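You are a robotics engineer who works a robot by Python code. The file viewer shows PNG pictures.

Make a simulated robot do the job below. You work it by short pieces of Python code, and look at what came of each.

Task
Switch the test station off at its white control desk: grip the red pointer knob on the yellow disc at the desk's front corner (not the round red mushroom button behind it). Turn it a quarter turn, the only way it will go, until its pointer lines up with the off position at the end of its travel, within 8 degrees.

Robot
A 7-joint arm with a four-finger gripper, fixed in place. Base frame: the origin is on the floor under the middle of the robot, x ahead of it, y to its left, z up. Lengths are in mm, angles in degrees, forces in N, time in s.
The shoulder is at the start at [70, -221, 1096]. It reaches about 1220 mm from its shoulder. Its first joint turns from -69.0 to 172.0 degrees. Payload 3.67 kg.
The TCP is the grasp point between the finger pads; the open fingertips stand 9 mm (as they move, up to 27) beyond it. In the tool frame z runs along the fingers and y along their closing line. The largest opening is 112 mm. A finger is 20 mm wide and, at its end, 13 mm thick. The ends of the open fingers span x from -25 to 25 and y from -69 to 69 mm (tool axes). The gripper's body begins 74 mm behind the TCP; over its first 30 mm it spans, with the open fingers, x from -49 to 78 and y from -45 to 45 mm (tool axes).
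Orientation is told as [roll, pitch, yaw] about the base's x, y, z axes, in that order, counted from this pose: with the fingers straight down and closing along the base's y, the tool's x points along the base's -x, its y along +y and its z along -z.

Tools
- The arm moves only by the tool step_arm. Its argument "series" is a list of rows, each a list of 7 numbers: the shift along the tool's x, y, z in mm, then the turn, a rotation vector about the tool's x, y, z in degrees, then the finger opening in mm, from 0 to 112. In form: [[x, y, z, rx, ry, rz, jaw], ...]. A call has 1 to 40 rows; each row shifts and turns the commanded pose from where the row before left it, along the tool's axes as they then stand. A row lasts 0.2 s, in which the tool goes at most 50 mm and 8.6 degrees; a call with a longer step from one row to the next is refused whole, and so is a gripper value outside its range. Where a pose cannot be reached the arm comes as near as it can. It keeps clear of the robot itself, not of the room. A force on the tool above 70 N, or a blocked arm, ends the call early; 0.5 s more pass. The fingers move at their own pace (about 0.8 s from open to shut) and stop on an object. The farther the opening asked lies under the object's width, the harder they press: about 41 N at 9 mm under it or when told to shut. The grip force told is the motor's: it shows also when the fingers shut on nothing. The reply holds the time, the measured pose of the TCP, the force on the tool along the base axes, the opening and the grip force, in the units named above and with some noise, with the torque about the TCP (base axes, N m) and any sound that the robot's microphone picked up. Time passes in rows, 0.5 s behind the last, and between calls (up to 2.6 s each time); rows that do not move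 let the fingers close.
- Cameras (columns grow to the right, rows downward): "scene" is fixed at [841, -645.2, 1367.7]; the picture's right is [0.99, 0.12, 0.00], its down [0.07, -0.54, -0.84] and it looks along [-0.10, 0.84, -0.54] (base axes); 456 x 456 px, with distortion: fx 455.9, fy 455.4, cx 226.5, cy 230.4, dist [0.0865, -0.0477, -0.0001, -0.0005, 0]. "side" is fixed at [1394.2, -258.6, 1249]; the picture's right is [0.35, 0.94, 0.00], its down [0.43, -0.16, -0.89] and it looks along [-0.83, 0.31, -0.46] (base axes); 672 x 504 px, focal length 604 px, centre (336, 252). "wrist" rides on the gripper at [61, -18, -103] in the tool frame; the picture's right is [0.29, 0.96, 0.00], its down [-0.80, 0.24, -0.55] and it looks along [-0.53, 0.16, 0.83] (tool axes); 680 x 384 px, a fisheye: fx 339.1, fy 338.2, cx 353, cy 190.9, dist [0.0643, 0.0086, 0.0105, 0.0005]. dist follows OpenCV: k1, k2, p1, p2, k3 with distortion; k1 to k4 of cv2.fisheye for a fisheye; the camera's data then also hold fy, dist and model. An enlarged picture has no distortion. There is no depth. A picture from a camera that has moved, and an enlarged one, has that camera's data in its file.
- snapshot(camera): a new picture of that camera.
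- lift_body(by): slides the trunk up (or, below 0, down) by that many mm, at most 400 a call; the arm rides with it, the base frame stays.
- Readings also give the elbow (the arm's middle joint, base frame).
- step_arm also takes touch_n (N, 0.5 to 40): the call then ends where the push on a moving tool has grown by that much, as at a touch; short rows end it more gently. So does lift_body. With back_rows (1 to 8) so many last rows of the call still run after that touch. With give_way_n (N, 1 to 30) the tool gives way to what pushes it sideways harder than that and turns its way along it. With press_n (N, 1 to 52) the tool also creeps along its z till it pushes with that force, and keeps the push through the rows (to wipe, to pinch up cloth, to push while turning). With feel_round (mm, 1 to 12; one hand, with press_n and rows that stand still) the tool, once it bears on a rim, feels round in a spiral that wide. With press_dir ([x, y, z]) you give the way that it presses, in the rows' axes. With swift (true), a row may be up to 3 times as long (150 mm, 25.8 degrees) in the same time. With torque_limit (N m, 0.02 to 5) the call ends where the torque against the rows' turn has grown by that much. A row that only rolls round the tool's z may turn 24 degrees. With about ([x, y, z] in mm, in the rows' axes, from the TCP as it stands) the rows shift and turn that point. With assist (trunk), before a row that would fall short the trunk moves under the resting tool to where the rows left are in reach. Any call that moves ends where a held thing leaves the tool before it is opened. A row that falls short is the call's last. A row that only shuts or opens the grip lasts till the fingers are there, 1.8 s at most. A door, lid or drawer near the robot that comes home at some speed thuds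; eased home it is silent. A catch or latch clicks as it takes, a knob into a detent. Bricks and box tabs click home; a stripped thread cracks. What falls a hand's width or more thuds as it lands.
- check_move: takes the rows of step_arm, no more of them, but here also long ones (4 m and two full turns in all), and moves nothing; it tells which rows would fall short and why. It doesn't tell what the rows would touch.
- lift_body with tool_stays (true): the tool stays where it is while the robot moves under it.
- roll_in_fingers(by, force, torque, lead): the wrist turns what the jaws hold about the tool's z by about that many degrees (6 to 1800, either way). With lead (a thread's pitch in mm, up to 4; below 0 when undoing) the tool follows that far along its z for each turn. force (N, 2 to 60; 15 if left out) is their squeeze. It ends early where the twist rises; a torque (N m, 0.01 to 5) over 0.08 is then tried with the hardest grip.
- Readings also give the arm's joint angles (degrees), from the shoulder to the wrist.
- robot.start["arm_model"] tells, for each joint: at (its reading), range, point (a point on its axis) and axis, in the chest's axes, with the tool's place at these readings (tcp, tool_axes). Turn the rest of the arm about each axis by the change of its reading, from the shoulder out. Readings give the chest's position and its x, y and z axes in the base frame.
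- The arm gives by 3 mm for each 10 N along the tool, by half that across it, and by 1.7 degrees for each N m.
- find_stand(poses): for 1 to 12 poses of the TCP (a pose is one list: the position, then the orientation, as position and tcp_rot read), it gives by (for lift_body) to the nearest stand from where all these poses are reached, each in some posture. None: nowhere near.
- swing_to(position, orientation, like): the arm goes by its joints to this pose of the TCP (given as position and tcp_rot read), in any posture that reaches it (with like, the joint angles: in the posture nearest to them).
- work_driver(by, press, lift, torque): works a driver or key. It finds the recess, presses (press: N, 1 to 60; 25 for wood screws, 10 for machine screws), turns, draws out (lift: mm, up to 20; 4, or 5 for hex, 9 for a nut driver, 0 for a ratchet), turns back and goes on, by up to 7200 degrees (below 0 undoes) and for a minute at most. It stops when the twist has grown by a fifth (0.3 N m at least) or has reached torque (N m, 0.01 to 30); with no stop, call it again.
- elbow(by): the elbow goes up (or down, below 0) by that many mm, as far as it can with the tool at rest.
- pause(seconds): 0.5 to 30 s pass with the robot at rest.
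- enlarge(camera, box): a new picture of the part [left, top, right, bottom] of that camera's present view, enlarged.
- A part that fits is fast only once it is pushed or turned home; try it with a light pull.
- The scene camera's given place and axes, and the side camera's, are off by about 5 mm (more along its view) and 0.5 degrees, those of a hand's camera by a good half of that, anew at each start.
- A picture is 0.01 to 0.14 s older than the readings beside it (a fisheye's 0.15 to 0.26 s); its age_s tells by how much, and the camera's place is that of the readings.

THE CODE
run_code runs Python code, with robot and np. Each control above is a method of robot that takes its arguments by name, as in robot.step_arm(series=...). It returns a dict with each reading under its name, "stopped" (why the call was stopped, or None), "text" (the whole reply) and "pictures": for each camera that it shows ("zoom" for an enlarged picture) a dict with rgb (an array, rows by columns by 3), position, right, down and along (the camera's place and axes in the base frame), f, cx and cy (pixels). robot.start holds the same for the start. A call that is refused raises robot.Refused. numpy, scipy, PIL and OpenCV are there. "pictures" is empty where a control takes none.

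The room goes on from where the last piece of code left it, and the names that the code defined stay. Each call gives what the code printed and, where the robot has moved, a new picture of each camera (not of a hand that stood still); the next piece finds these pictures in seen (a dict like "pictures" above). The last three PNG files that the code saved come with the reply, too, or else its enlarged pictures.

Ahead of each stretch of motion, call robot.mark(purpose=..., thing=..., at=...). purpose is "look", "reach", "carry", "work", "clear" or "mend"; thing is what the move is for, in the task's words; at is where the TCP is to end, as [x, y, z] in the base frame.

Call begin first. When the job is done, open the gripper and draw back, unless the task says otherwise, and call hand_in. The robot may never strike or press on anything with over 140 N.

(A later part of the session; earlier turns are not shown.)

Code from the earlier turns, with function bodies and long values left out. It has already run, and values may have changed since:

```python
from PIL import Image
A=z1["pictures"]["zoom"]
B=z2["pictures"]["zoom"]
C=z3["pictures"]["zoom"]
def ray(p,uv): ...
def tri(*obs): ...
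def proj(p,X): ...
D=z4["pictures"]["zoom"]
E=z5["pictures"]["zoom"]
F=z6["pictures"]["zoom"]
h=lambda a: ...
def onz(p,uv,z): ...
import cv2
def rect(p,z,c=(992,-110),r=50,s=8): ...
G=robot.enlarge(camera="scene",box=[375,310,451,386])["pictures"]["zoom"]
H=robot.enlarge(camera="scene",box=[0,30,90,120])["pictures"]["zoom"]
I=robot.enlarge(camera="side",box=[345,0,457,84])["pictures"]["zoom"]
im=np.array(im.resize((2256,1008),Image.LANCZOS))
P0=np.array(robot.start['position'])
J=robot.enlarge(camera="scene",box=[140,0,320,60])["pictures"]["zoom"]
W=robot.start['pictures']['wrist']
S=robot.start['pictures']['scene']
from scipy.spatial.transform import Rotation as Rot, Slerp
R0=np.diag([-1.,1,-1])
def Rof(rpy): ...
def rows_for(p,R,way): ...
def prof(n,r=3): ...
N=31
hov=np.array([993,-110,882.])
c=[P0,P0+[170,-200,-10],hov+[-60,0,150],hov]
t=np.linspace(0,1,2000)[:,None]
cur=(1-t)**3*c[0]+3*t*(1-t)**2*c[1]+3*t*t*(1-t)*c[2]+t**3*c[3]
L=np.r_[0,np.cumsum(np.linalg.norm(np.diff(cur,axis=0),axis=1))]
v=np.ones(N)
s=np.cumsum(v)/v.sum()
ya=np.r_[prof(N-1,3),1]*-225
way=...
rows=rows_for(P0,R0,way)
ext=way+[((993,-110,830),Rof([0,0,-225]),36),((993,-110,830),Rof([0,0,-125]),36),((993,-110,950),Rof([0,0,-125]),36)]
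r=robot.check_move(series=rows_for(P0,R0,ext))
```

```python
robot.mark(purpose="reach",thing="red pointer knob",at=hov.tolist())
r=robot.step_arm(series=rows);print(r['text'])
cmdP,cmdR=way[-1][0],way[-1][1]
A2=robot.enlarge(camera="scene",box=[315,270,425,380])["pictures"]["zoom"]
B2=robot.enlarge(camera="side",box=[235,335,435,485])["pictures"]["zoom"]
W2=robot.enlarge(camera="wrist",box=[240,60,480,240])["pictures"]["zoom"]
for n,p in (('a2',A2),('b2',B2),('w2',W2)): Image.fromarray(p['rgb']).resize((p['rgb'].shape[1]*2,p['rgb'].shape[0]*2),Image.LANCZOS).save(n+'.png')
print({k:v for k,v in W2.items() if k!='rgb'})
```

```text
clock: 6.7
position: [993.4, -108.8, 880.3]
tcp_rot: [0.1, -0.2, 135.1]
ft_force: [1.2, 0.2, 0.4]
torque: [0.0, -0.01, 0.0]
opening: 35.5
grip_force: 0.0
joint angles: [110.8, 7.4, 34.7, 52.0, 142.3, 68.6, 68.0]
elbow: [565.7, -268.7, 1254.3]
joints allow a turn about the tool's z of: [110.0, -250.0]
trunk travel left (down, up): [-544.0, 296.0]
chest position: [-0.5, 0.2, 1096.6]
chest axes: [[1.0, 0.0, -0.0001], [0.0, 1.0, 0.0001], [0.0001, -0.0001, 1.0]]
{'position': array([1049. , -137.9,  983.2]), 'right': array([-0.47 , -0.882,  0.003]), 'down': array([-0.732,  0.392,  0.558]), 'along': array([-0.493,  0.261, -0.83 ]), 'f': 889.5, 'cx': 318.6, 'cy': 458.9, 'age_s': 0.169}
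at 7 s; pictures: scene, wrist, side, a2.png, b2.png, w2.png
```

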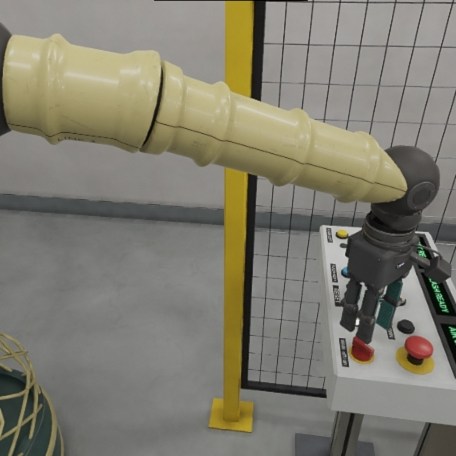

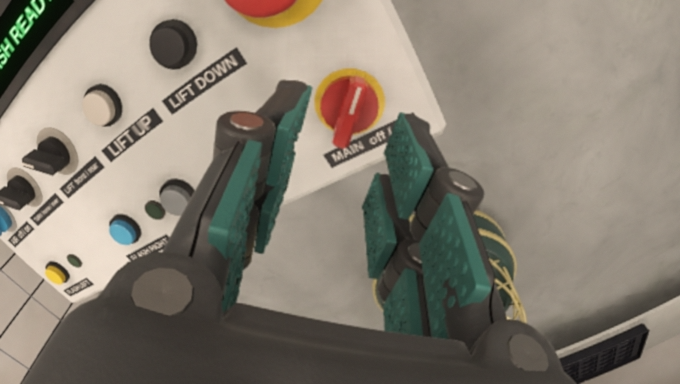

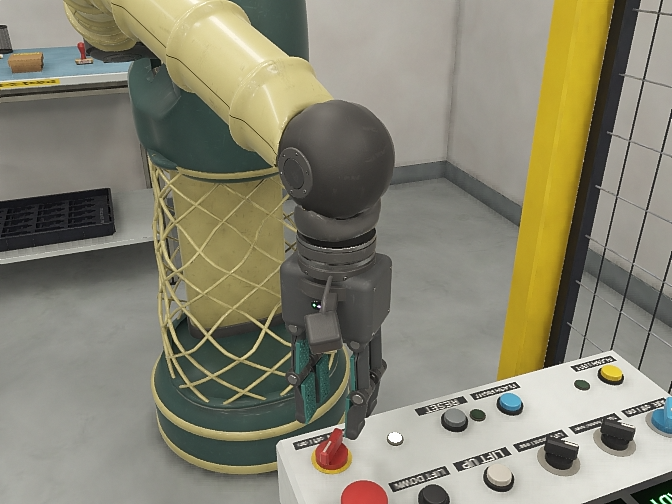

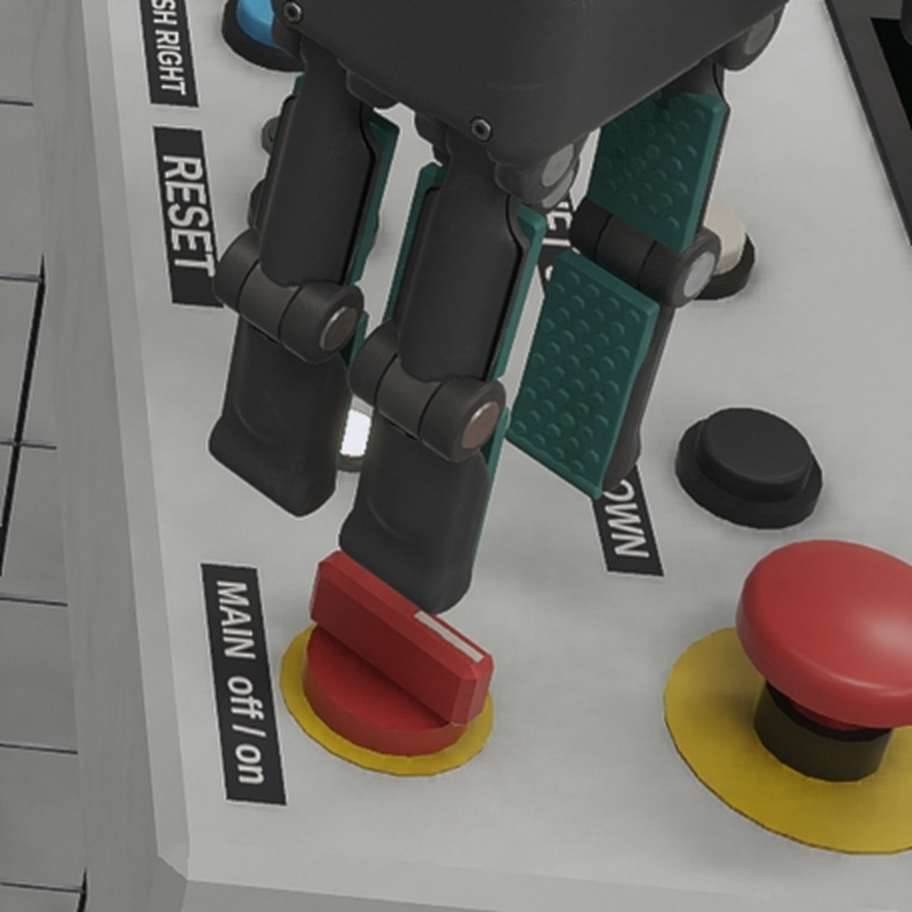

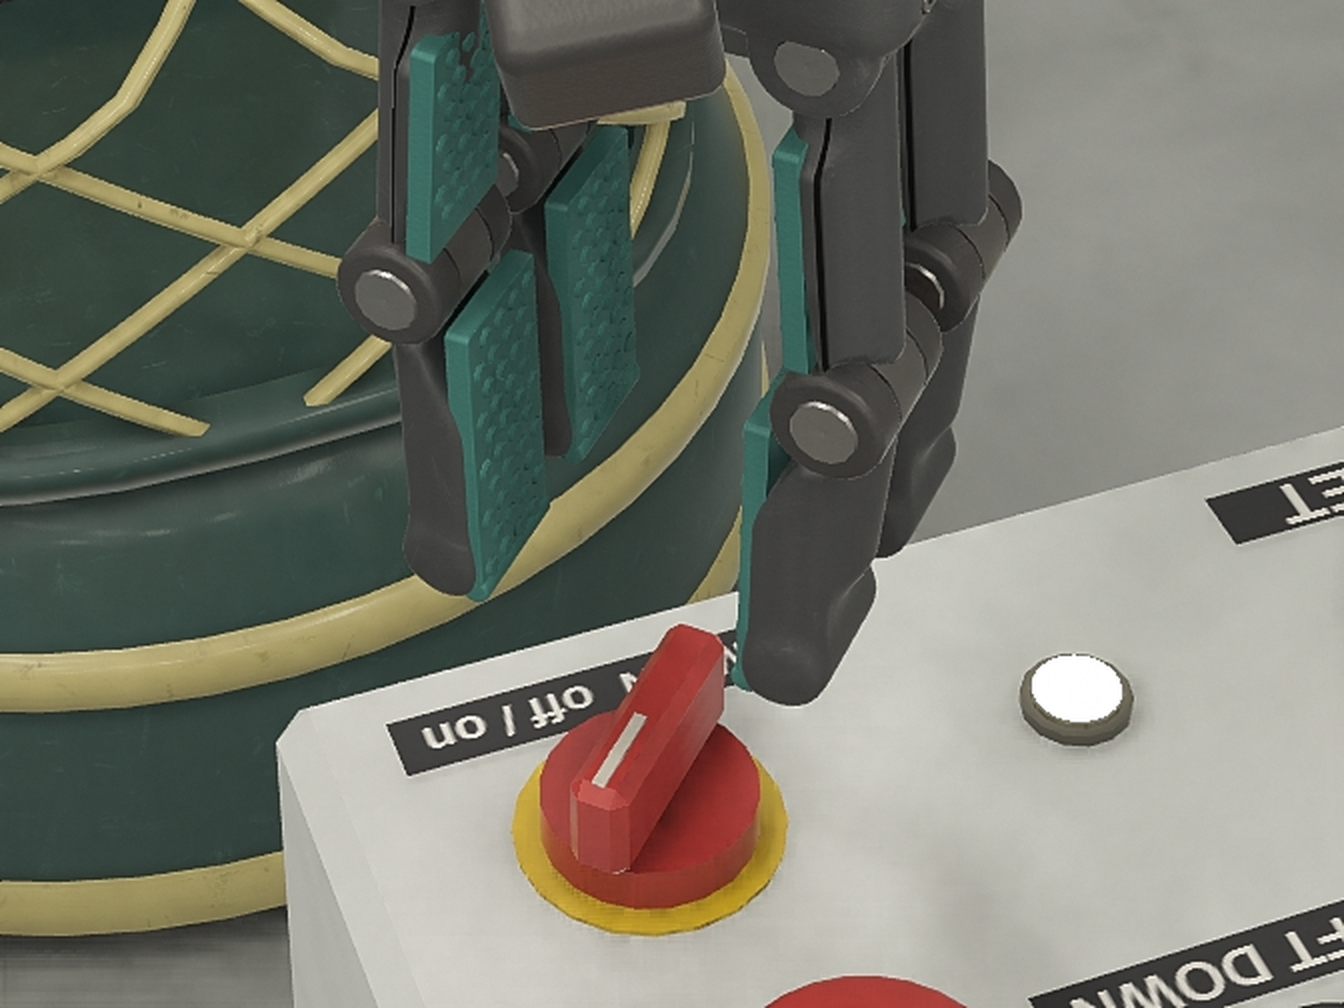

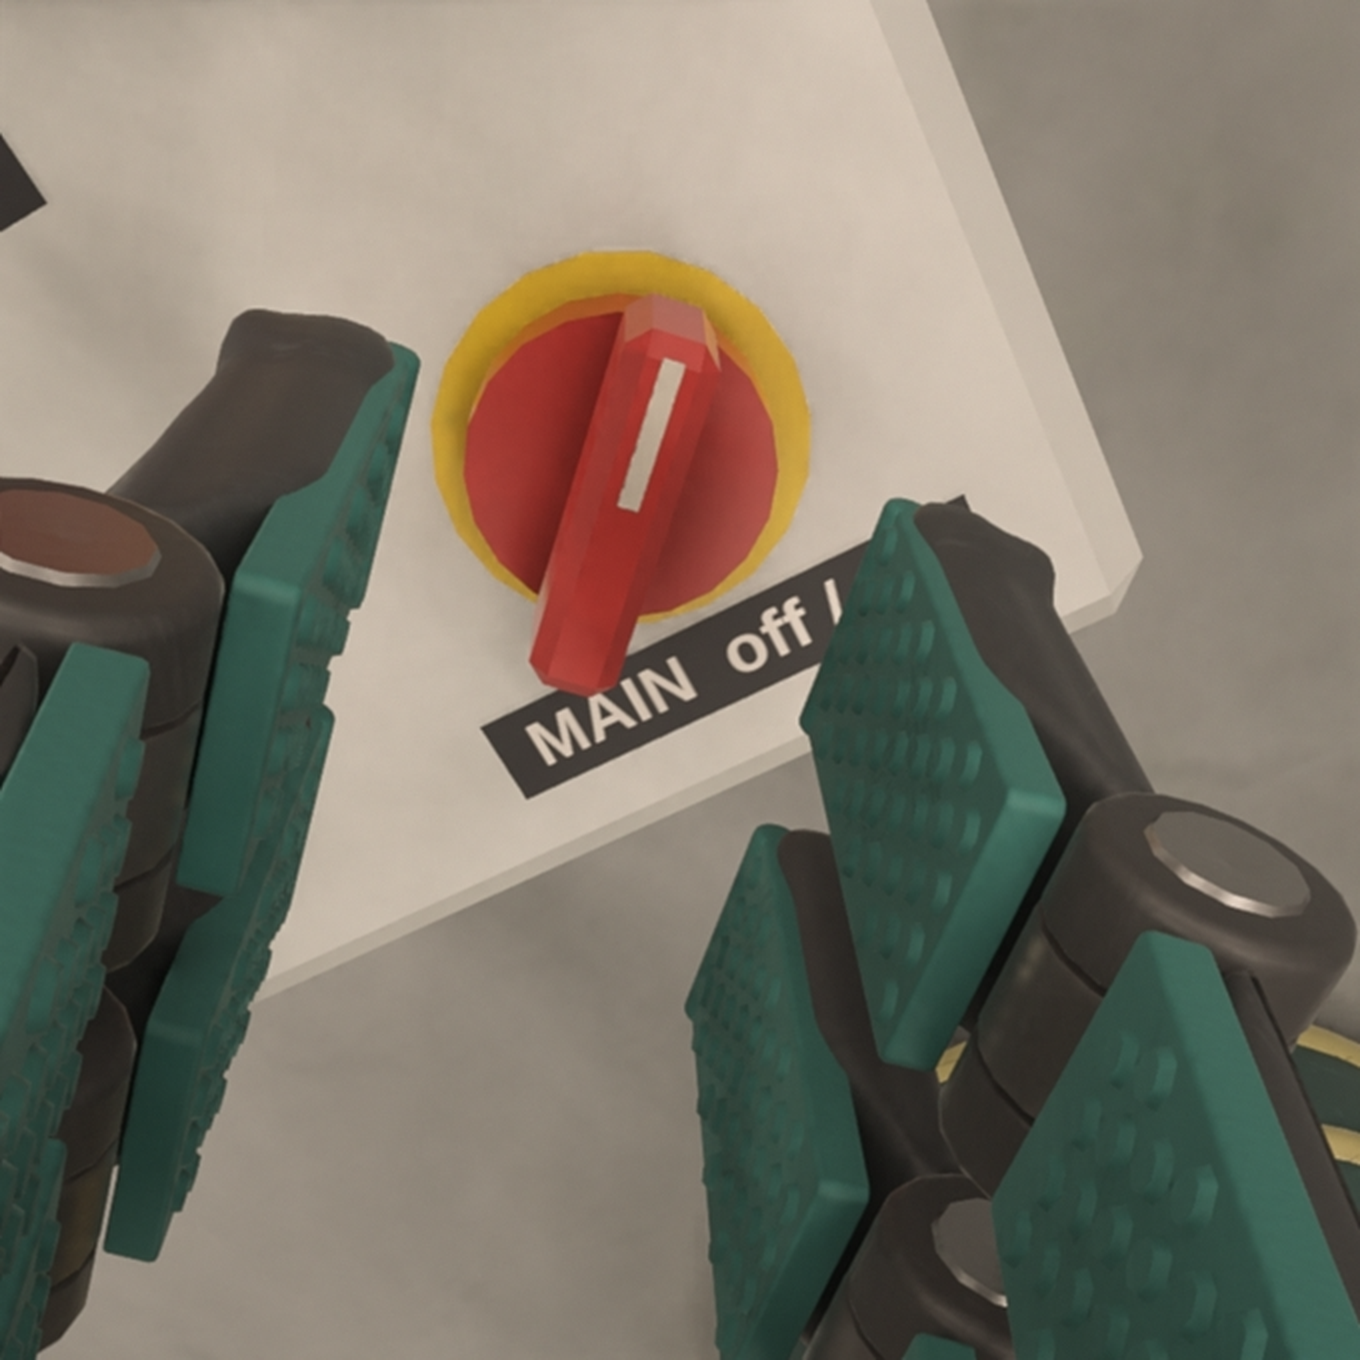

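```python
Pm=np.array(r['position']);Rm=Rof(r['tcp_rot'])
tool=lambda X:Rm.T@(X-Pm)
# knuckle pins (+x faces), pad tips, in fixed cams
f={'pin+y':((481,424),(385,299),(1226,860)),'pin-y':((699,272),(824,431),(65,532)),'tip-y':((598,497),(738,686),(412,350))}
for k,(a,b,w) in f.items():
    X,e=tri((A2,h(a)),(B2,h(b)));print(k,X,e,'tool',tool(X), 'wristproj',proj(W2,X)*2,w)
from scipy.optimize import least_squares
obs=[(np.array([995.02,-112.474,827.826]),(629,509)),(np.array([1005.255,-121.931,827.819]),(675,361)),(np.array([960.564,-79.821,803.784]),(527,799)),(np.array([971.461,-79.996,803.928]),(481,728)),(np.array([971.353,-140.126,803.636]),(964,494)),(np.array([1051.732,-72.751,804.614]),(47,203))]
o=least_squares(lambda d:np.concatenate([proj(W2,X+d)-h(u) for X,u in obs]),np.zeros(3));print('shift by wrist',o.x,o.fun)
zd=804+o.x[2]
ring=[(432,430),(480,310),(620,250),(750,300),(810,430),(760,560),(660,622),(480,556)]
Q=np.array([onz(W2,h(u),zd+0.5) for u in ring])
oc=least_squares(lambda c:np.hypot(Q[:,0]-c[0],Q[:,1]-c[1])-c[2],[993,-110,20]);print('disc',oc.x,oc.fun)
a,b=onz(W2,h((629,509)),zd+24),onz(W2,h((675,361)),zd+24);print(a,b,np.degrees(np.arctan2(*(b-a)[[1,0]])))
for nm,u in (('+y outer',(890,502)),('+y in',(802,722)),('+y2 in',(760,828)),('+y2 out',(686,1008)),('-y outer',(419,356)),('-y2 in',(333,710))):
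    print(nm,[tool(onz(W2,h(u),Pm[2]-dz)).round(1) for dz in (24,26)])
```

```text
pin+y [ 988.804 -145.062  906.944] [1.7, 1.7] tool [ 22.247  28.977 -26.671] wristproj [1309.578  892.087] (1226, 860)
pin-y [1032.991 -101.459  907.472] [1.8, 1.8] tool [ 22.768 -33.098 -27.31 ] wristproj [ 86.71  557.043] (65, 532)
tip-y [1023.16  -108.822  858.209] [1.6, 1.6] tool [ 21.173 -21.03   21.981] wristproj [438.731 352.016] (412, 350)
shift by wrist [ -7.107   6.859 -21.366] [  3.272   6.38   -2.108  15.96    5.642  -4.752   7.772  -2.29  -13.686
   7.334   0.086 -23.999]
disc [ 988.562 -104.138   21.776] [-0.036  0.118  0.044  0.025 -0.085 -0.282  0.506 -0.291]
[ 989.522 -105.69   806.634] [1000.826 -116.915  806.634] -44.797278100854584
+y outer [array([19.5, 13.5, 24. ]), array([18.9, 14. , 26. ])]
+y in [array([ 0.3, 13.5, 24. ]), array([-0.6, 14. , 26. ])]
+y2 in [array([-10. ,  13.5,  24.1]), array([-11.1,  14. ,  26.1])]
+y2 out [array([-29.5,  13.3,  24.1]), array([-30.9,  13.8,  26.1])]
-y outer [array([ 19.9, -22.4,  23.9]), array([ 19.3, -22.5,  25.9])]
-y2 in [array([ -9.4, -22.7,  24. ]), array([-10.5, -22.7,  26. ])]
at 7 s; pictures: none, as the robot has not moved
```

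```python
obs[-1]=(np.array([1040.9,-72.75,804.5]),(47,203))
o=least_squares(lambda d:np.concatenate([proj(W2,X+d)-h(u) for X,u in obs]),np.zeros(3));print('shift by wrist',o.x,o.fun)
zd=804+o.x[2]
Q=np.array([onz(W2,h(u),zd+0.3) for u in ring])
oc=least_squares(lambda c:np.hypot(Q[:,0]-c[0],Q[:,1]-c[1])-c[2],[993,-110,20]);print('disc',oc.x,oc.fun)
print('disc in tool (wrist belief)',tool(np.r_[oc.x[:2],zd]))
a,b=onz(W2,h((629,509)),zd+24),onz(W2,h((675,361)),zd+24);print(tool(a),tool(b),np.degrees(np.arctan2(*(b-a)[[1,0]])))
# finger points from the fixed cameras, moved by the same shift, seen by the wrist
fp=[]
for k,(a_,b_,w) in f.items():
    X,e=tri((A2,h(a_)),(B2,h(b_)));fp.append((X,w));print(k,proj(W2,X+o.x)*2,w)
o2=least_squares(lambda d:np.concatenate([proj(W2,X+d)-h(u) for X,u in fp]),np.zeros(3));print('finger shift',o2.x,o2.fun)
print('disc in tool (fixed belief)',tool(np.r_[oc.x[:2],zd]-o.x), np.r_[oc.x[:2],zd]-o.x)
# height of the round base's top and bar width
print('bar foot corner',*tri((A,(276,273)),(B,(279,349))))
red=[(465,460),(490,360),(560,318),(777,470),(755,390),(740,560),(680,608),(490,550)]
for dz in (6,7,8,9,10):
    Q=np.array([onz(W2,h(u),zd+dz) for u in red]);print(dz,least_squares(lambda c:np.hypot(Q[:,0]-c[0],Q[:,1]-c[1])-c[2],[993,-110,20]).x)
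```

```text
shift by wrist [ 0.541  3.19  -3.645] [ 1.466 -1.538 -1.836 -0.244 -0.25   1.35  -0.25   0.856  0.113 -0.231
  0.789  0.255]
disc [ 993.855 -107.095   19.869] [-0.033  0.108  0.04   0.023 -0.078 -0.257  0.462 -0.265]
disc in tool (wrist belief) [-0.602 -1.669 79.945]
[ 1.764 -1.487 55.937] [16.095 -1.512 55.887] -44.79727810085435
pin+y [1226.241  870.891] (1226, 860)
pin-y [ 44.92  547.443] (65, 532)
tip-y [401.386 351.477] (412, 350)
finger shift [ 0.224  2.824 -5.281] [ 0.362 -1.587  0.029  2.451 -0.53  -1.581]
disc in tool (fixed belief) [ 1.254  0.979 76.298] [ 993.314 -110.285  804.   ]
bar foot corner [1004.078 -125.34   814.036] [1.0, 1.0]
6 [ 993.66  -106.684   16.232]
7 [ 993.972 -106.86    16.14 ]
8 [ 994.285 -107.037   16.048]
9 [ 994.598 -107.213   15.957]
10 [ 994.911 -107.39    15.865]
at 7 s; pictures: none, as the robot has not moved
```

```python
def fray(p,uv):
    K=np.array([[p['f'],0,p['cx']],[0,p['fy'],p['cy']],[0,0,1]])
    x,y=cv2.fisheye.undistortPoints(np.array([[uv]],float),K,np.array(p['dist'],float))[0,0]
    d=p['right']*x+p['down']*y+p['along'];return R0.T@(p['position']-P0),R0.T@d/np.linalg.norm(d)
print('cam in tool start',fray(W,(300,200))[0],'now',tool(W2['position']))
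for nm,u in (('+y outer',(990,320)),('+y in',(946,396)),('+y2 in',(922,437)),('+y2 out',(884,497)),('-y outer',(403,150)),('-y in',(395,250)),('-y2 in',(389,297)),('-y2 out',(387,377))):
    o_,d_=fray(W,h(u));print(nm,[(o_+d_*(z-o_[2])/d_[2]).round(1) for z in (7,9,11)])
for nm,u in (('-y pin',(325,580)),('+y pin',(1058,705))):
    o_,d_=fray(W,h(u));print(nm,[(o_+d_*(x-o_[0])/d_[0]).round(1) for x in (22,24,26,28)])
```

```text
cam in tool start [  60.9  -16.7 -104.1] now [  59.565  -18.454 -103.141]
+y outer [array([19.9, 53.1,  7. ]), array([19.2, 54.3,  9. ]), array([18.4, 55.6, 11. ])]
+y in [array([ 1.1, 52.8,  7. ]), array([-0. , 54.1,  9. ]), array([-1.1, 55.3, 11. ])]
+y2 in [array([-10.1,  52.8,   7. ]), array([-11.4,  54.1,   9. ]), array([-12.7,  55.3,  11. ])]
+y2 out [array([-28.5,  52.4,   7. ]), array([-30.1,  53.7,   9. ]), array([-31.7,  54.9,  11. ])]
-y outer [array([ 21.1, -59.4,   7. ]), array([ 20.4, -60.2,   9. ]), array([ 19.7, -60.9,  11. ])]
-y in [array([  1.7, -59.2,   7. ]), array([  0.6, -60. ,   9. ]), array([ -0.5, -60.7,  11. ])]
-y2 in [array([ -8.6, -59.8,   7. ]), array([ -9.9, -60.6,   9. ]), array([-11.1, -61.4,  11. ])]
-y2 out [array([-27.9, -59.6,   7. ]), array([-29.4, -60.3,   9. ]), array([-31. , -61.1,  11. ])]
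-y pin [array([ 22. , -31.3, -78.1]), array([ 24. , -30.6, -79.4]), array([ 26. , -29.8, -80.8]), array([ 28. , -29.1, -82.1])]
+y pin [array([ 22. ,  25.4, -78.3]), array([ 24. ,  23.3, -79.6]), array([ 26. ,  21.1, -81. ]), array([ 28. ,  18.9, -82.3])]
at 7 s; pictures: none, as the robot has not moved
```

```python
dz=np.array([4,8,10,10,7,3.5,1.5]);lat=np.array([.2,.35,.3,.15,0,0,0])
rows=[[5.3*l,2.9*l,float(z),0,0,0,36] for l,z in zip(lat,dz)]+[[0,0,0,0,0,0,0]]*3
tgt=cmdP+cmdR@np.array([5.3,2.9,44])
robot.mark(purpose="reach",thing="red pointer knob",at=tgt.round(1).tolist())
r=robot.step_arm(series=[[float(v) for v in x] for x in rows]);print(r['text']);cmdP=tgt
def looks():
    A2=robot.enlarge(camera="scene",box=[315,285,425,395])["pictures"]["zoom"]
    B2=robot.enlarge(camera="side",box=[245,365,421,497])["pictures"]["zoom"]
    W2=robot.enlarge(camera="wrist",box=[240,80,440,280])["pictures"]["zoom"]
    for n,p in (('a2',A2),('b2',B2),('w2',W2)): Image.fromarray(p['rgb']).resize((p['rgb'].shape[1]*2,p['rgb'].shape[0]*2),Image.LANCZOS).save(n+'.png')
    return A2,B2,W2
A3,B3,W3=looks()
```

```text
clock: 9.2
position: [995.4, -114.7, 838.3]
tcp_rot: [-0.2, 0.1, 135.2]
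ft_force: [2.4, 2.0, 1.3]
mean force: [1.65, 1.7, 0.5]
torque: [0.09, 0.12, 0.01]
opening: 9.2
grip_force: 41.3
joint angles: [108.2, 7.8, 34.5, 52.0, 141.1, 65.8, 68.0]
elbow: [569.6, -272.0, 1229.6]
joints allow a turn about the tool's z of: [110.0, -250.0]
trunk travel left (down, up): [-544.0, 296.0]
chest position: [-0.2, 0.1, 1096.6]
chest axes: [[1.0, 0.0001, -0.0004], [-0.0001, 1.0, 0.0001], [0.0004, -0.0001, 1.0]]
at 9 s; pictures: scene, wrist, side, a2.png, b2.png, w2.png
```

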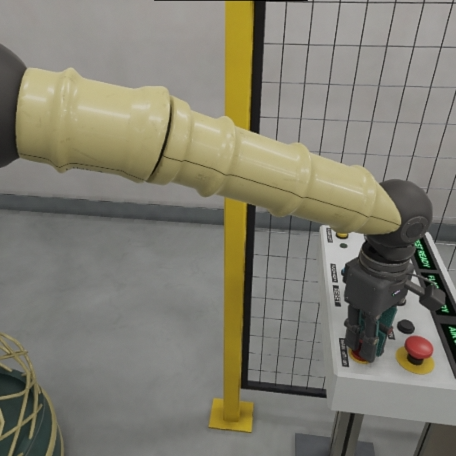

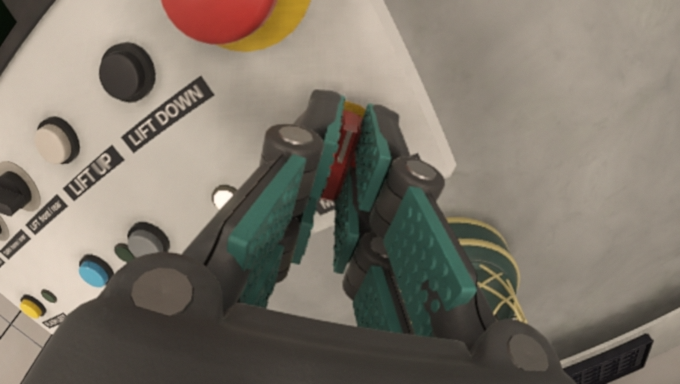

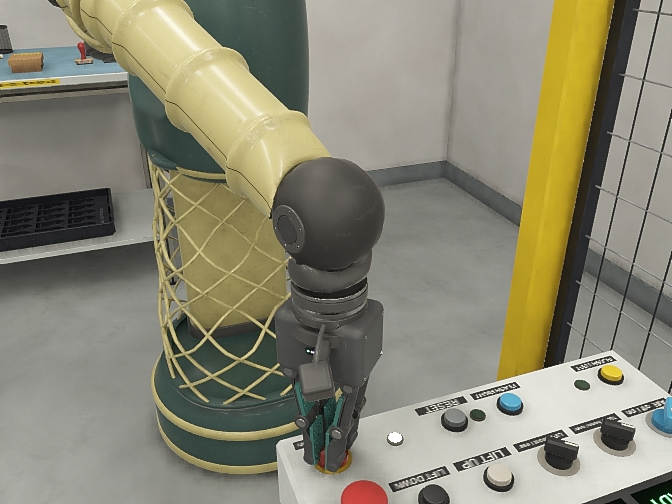

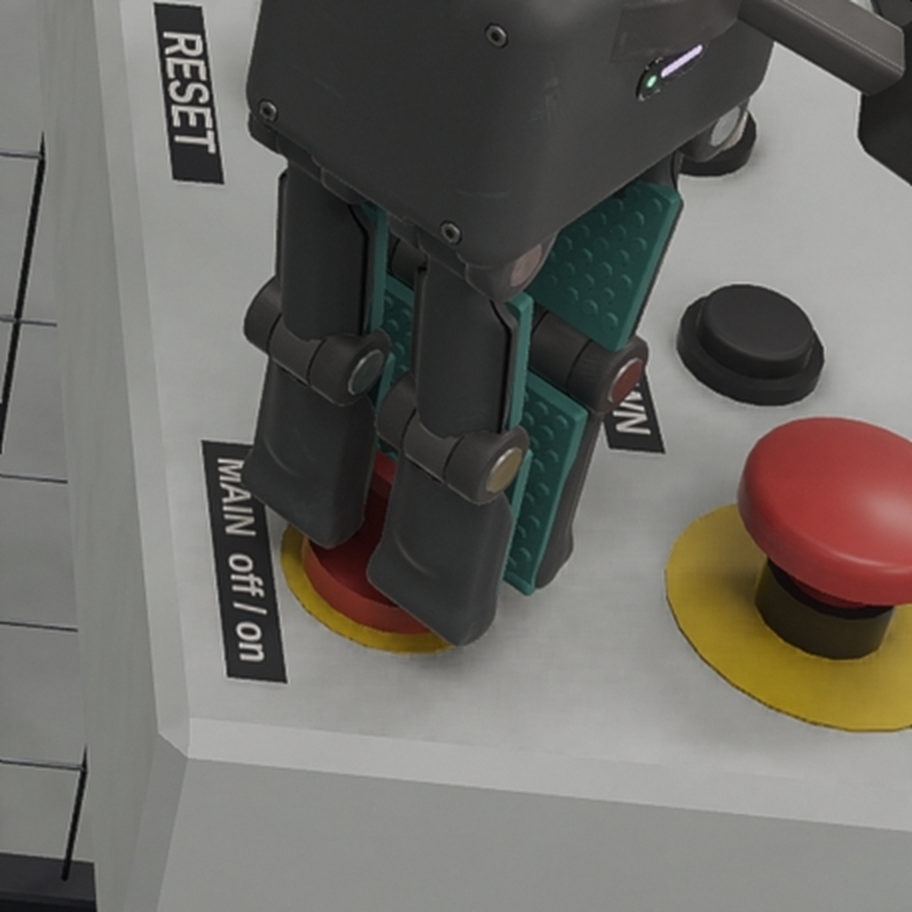

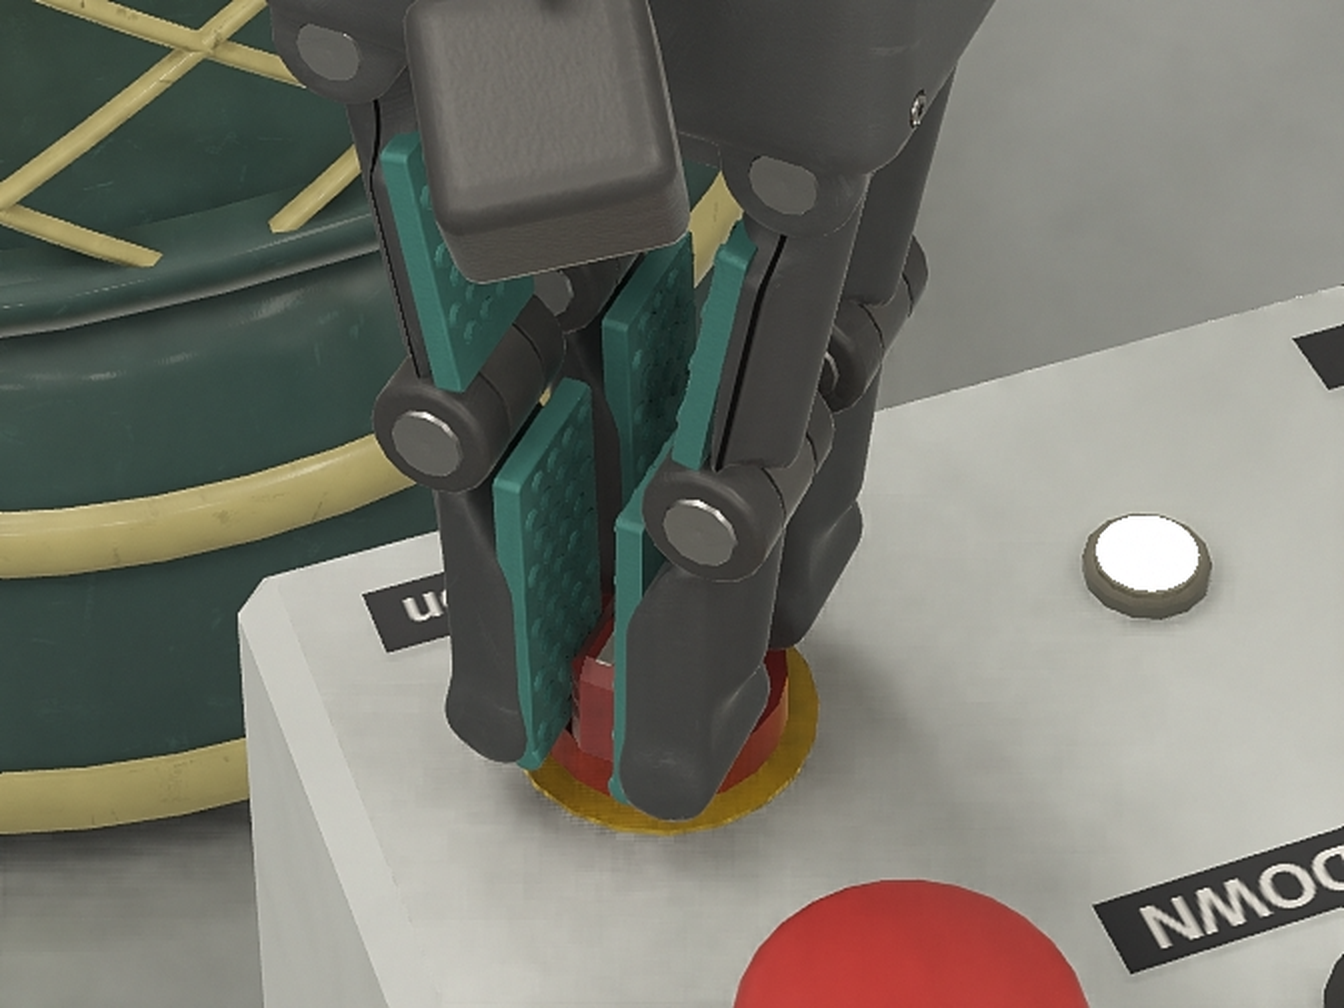

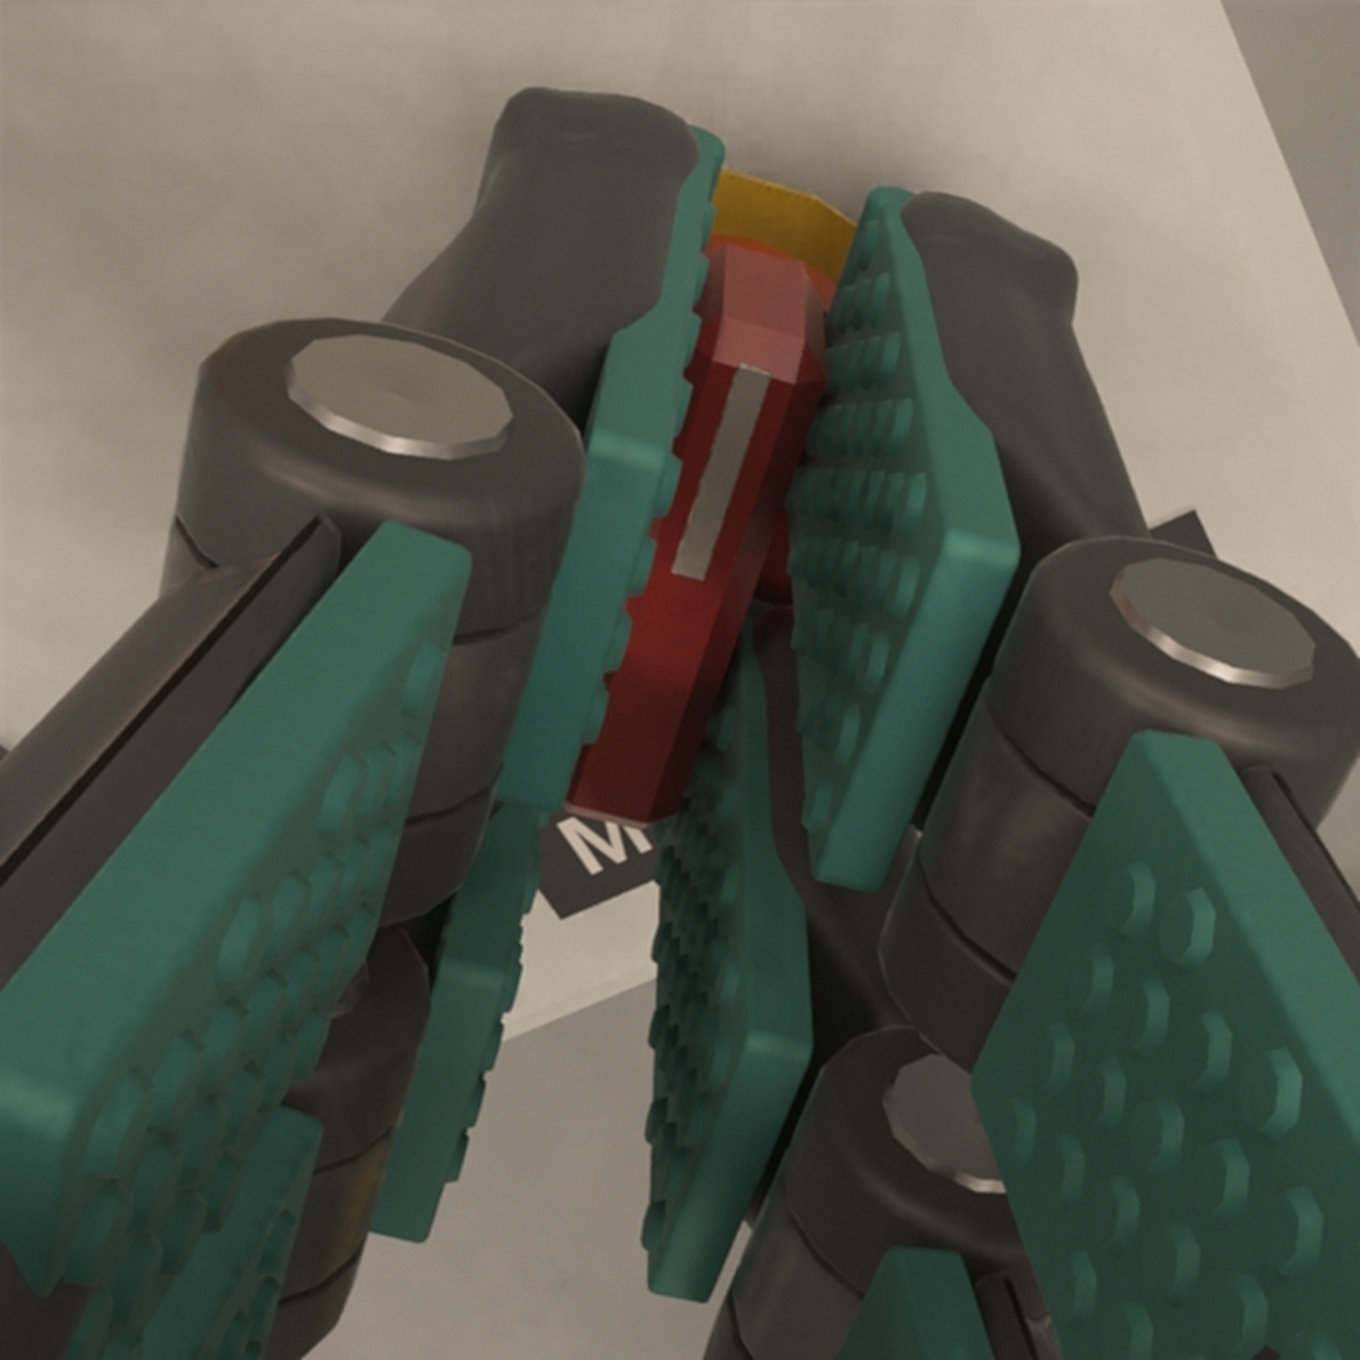

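```python
robot.mark(purpose="work",thing="red pointer knob",at=cmdP.round(1).tolist())
st=[2,4,6,8,8,8,8,8,8,8,7,6,4,3,2,1];print(sum(st))
r=robot.step_arm(series=[[0,0,0,0,0,-a,0] for a in st],torque_limit=0.8);print(r['text'])
A4,B4,W4=looks()
```

```text
91
clock: 12.8
position: [995.0, -114.4, 838.5]
tcp_rot: [0.0, 0.3, -134.9]
ft_force: [2.7, -0.8, 0.6]
torque: [-0.17, 0.0, -0.63]
opening: 9.2
grip_force: 40.7
joint angles: [104.7, 11.8, 46.8, 52.0, 128.0, 69.9, -17.5]
elbow: [574.1, -300.1, 1199.4]
joints allow a turn about the tool's z of: [200.0, -150.0]
trunk travel left (down, up): [-544.0, 296.0]
chest position: [-0.3, -0.5, 1095.7]
chest axes: [[1.0, -0.0002, -0.0003], [0.0002, 1.0, 0.0004], [0.0003, -0.0004, 1.0]]
heard: click
at 13 s; pictures: scene, wrist, side, a2.png, b2.png, w2.png
```

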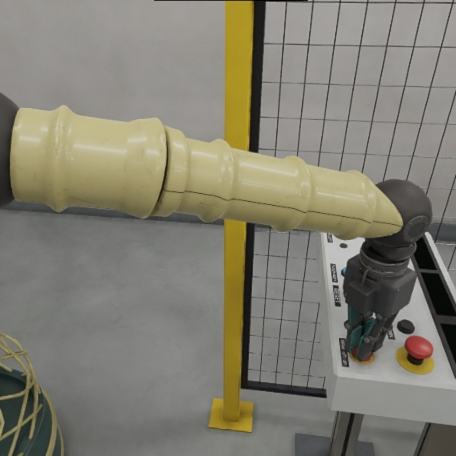

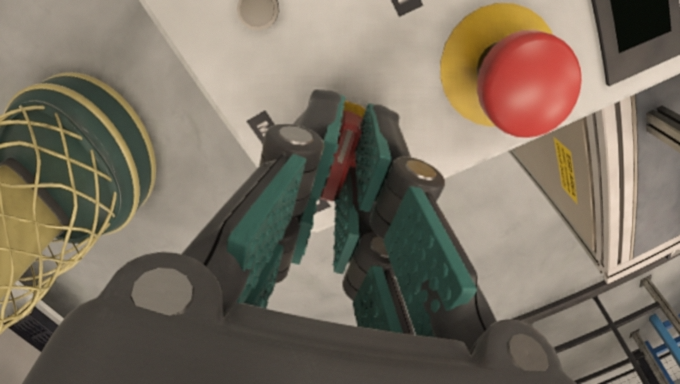

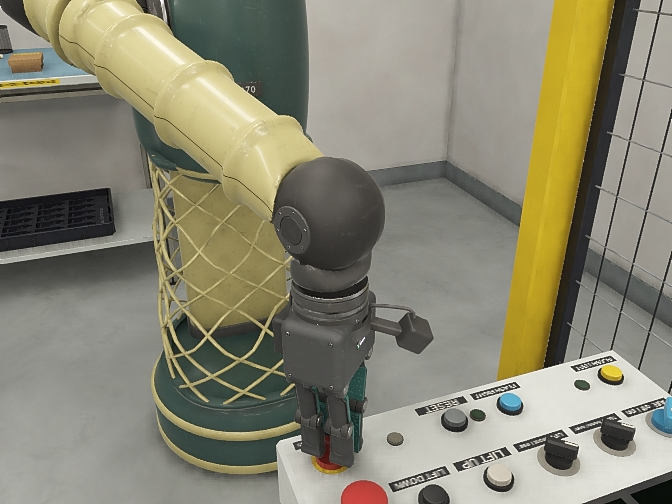

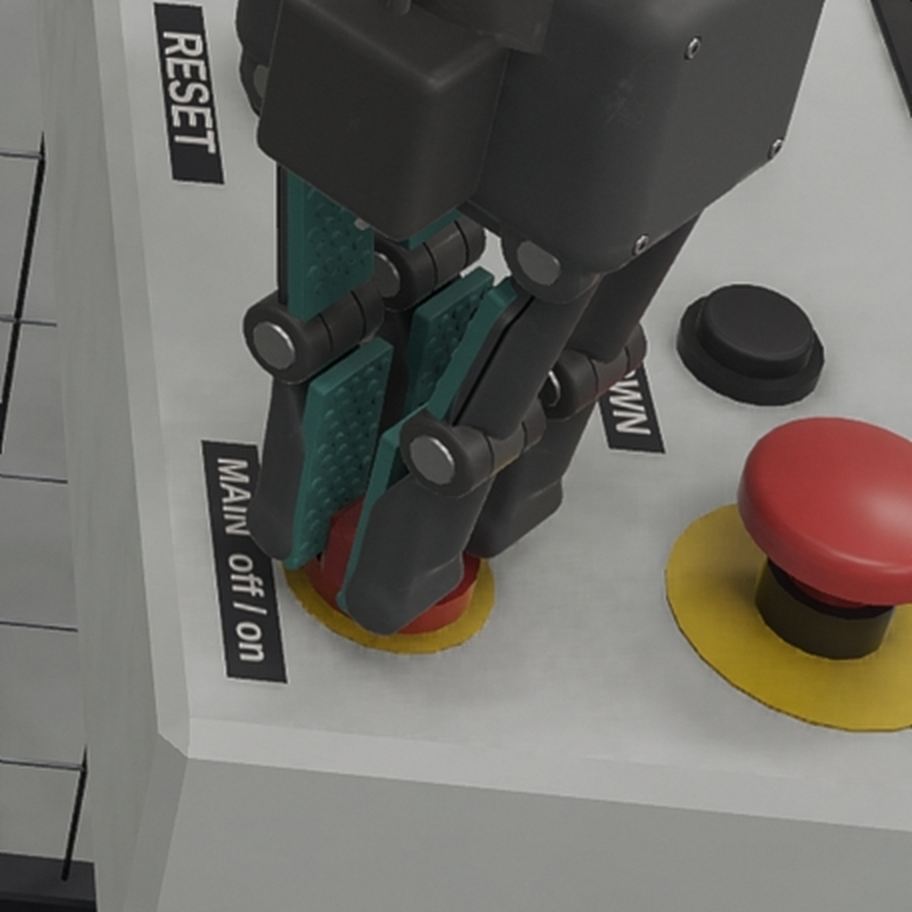

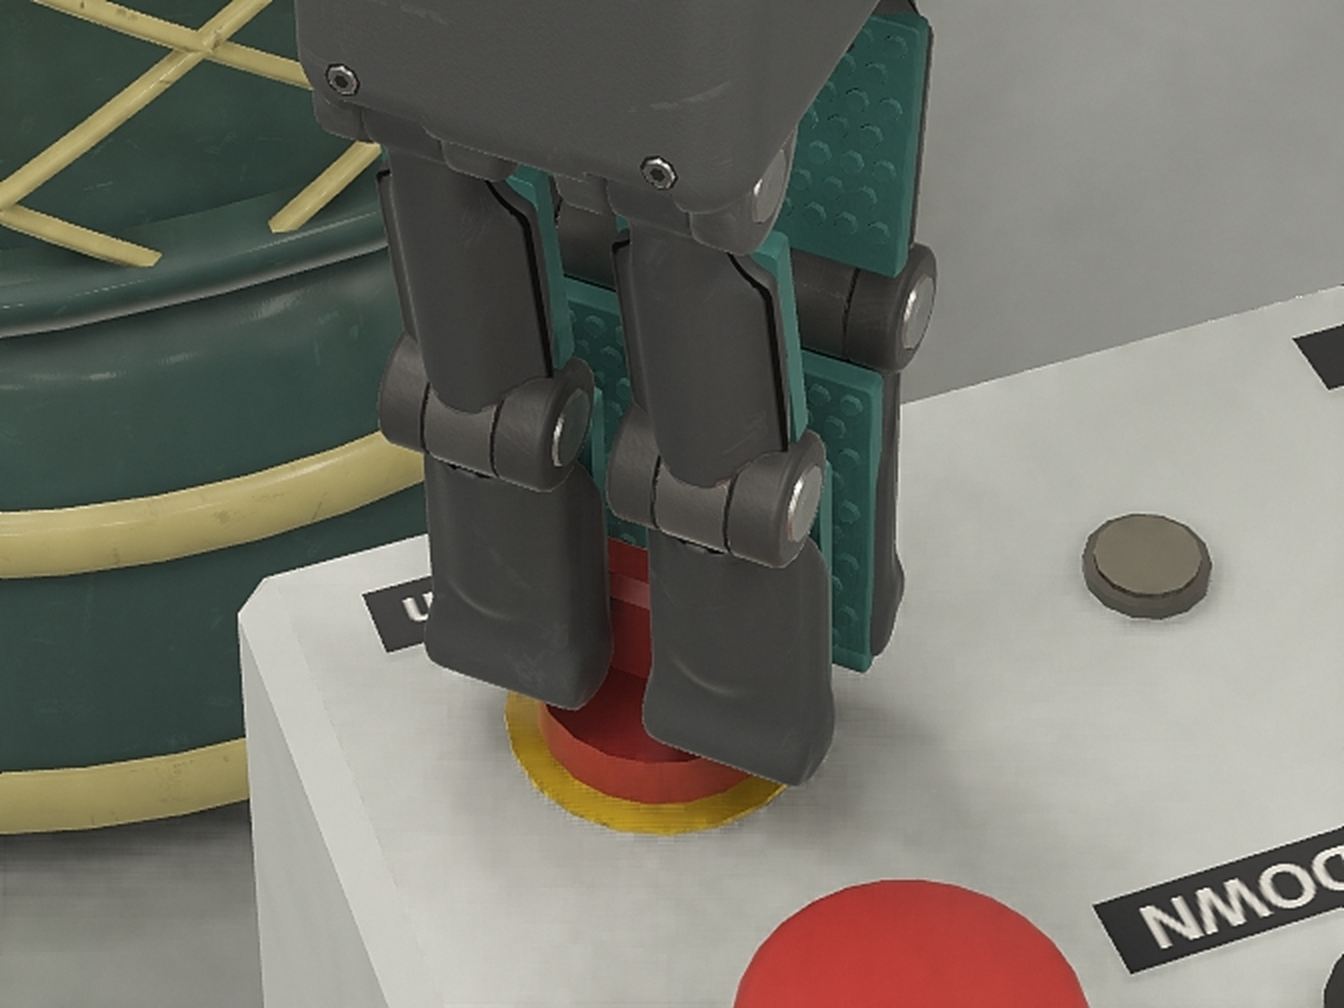

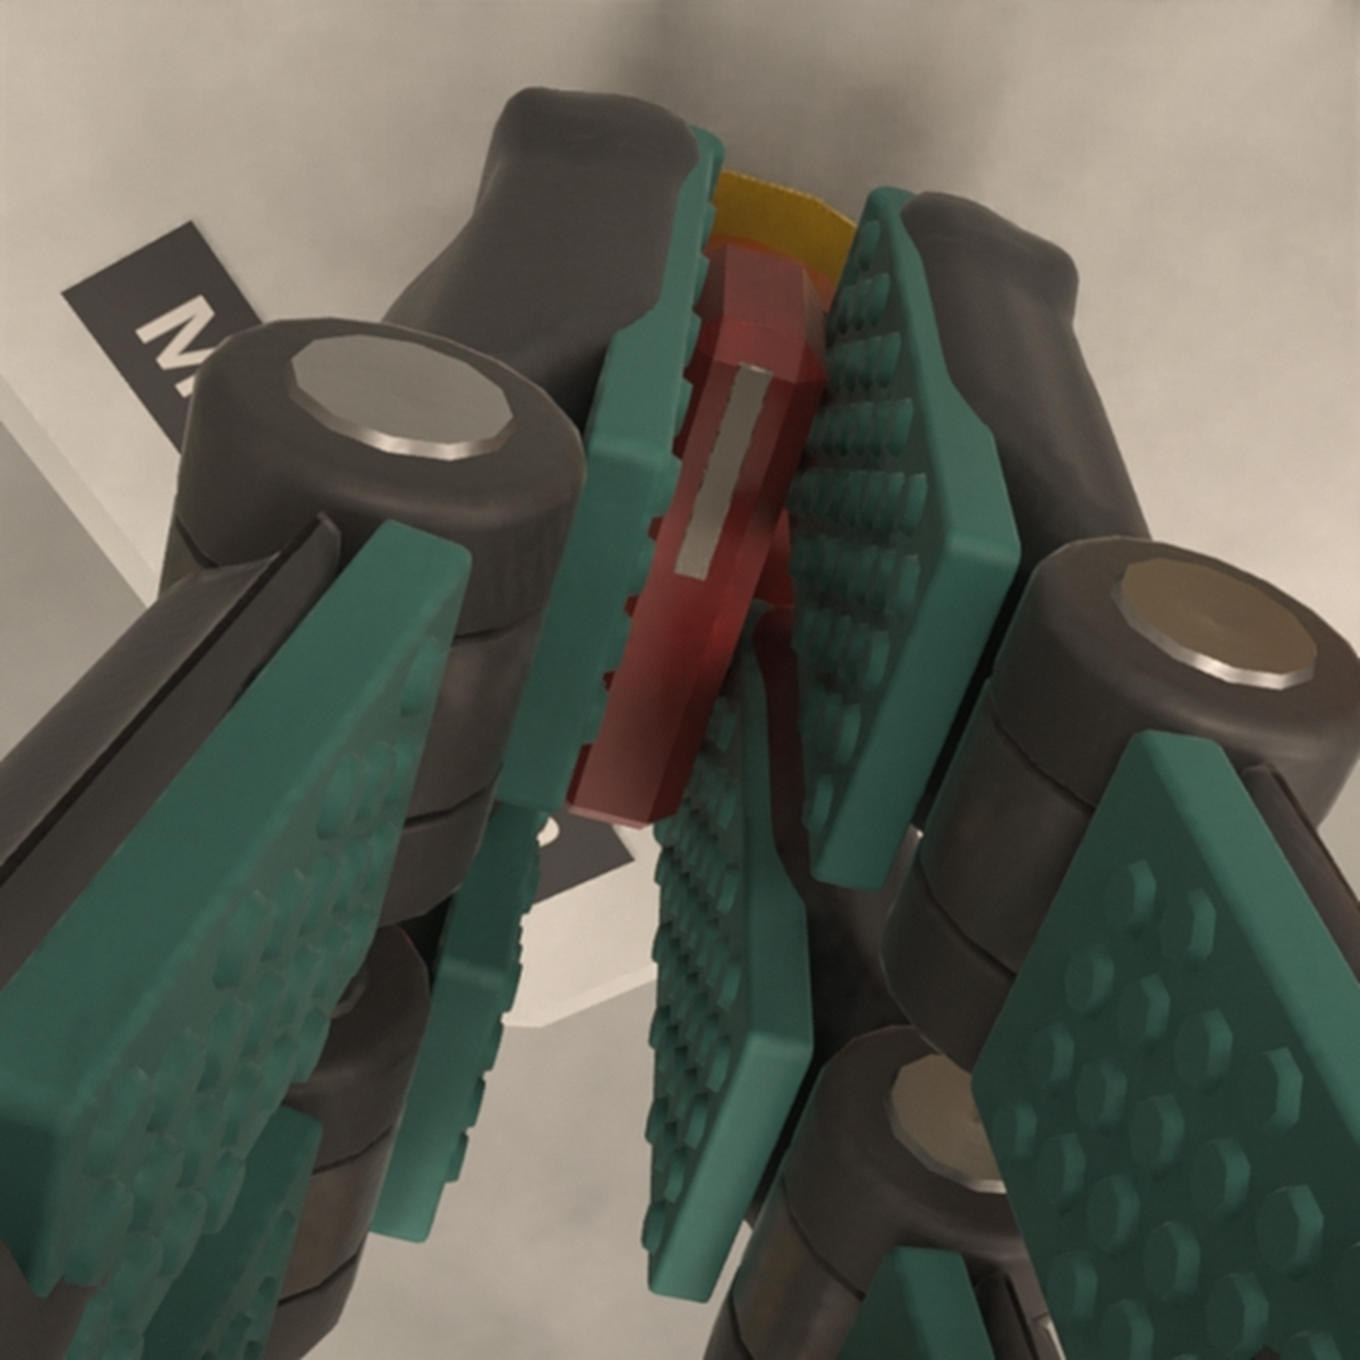

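```python
cmdR=Rof([0,0,-134])
offs=[(0,0),(0,0),(0,0),(0,6),(0,20),(-1,42),(-7,68),(-18,94),(-33,116),(-47,131),(-56,138),(-60,140)]
way=[(cmdP+[x,0,z],cmdR,40) for x,z in offs]
rows=rows_for(cmdP,cmdR,way)
c=robot.check_move(series=rows);print(c['text'])
if 'every row is in reach' in c['text']:
    robot.mark(purpose="clear",thing="red pointer knob",at=way[-1][0].round(1).tolist())
    r=robot.step_arm(series=rows);print(r['text'])
A5=robot.enlarge(camera="scene",box=[325,312,401,388])["pictures"]["zoom"]
B5=robot.enlarge(camera="side",box=[275,400,387,490])["pictures"]["zoom"]
C5=robot.enlarge(camera="scene",box=[300,210,456,430])["pictures"]["zoom"]
Image.fromarray(np.vstack([np.hstack([rect(a,827.8,r=30,s=10),rect(b,827.8,r=30,s=10)]) for a,b in ((A,B),(A5,B5))])).save('r.png')
Image.fromarray(np.hstack([C['rgb'],C5['rgb']])).resize((1824,912),Image.LANCZOS).save('c.png')
```

```text
every row is in reach
clock: 15.8
position: [934.1, -114.2, 977.4]
tcp_rot: [-0.1, 0.0, -133.8]
ft_force: [0.6, -0.1, 1.1]
torque: [0.02, -0.01, -0.01]
opening: 39.9
grip_force: 0.0
joint angles: [117.9, 17.1, 47.4, 66.5, 129.4, 73.9, -12.8]
elbow: [526.1, -347.8, 1310.2]
joints allow a turn about the tool's z of: [200.0, -160.0]
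trunk travel left (down, up): [-544.0, 296.0]
chest position: [1.0, -0.3, 1095.3]
chest axes: [[1.0, 0.0001, -0.0002], [-0.0001, 1.0, 0.0004], [0.0002, -0.0004, 1.0]]
at 16 s; pictures: scene, wrist, side, r.png, c.png
```

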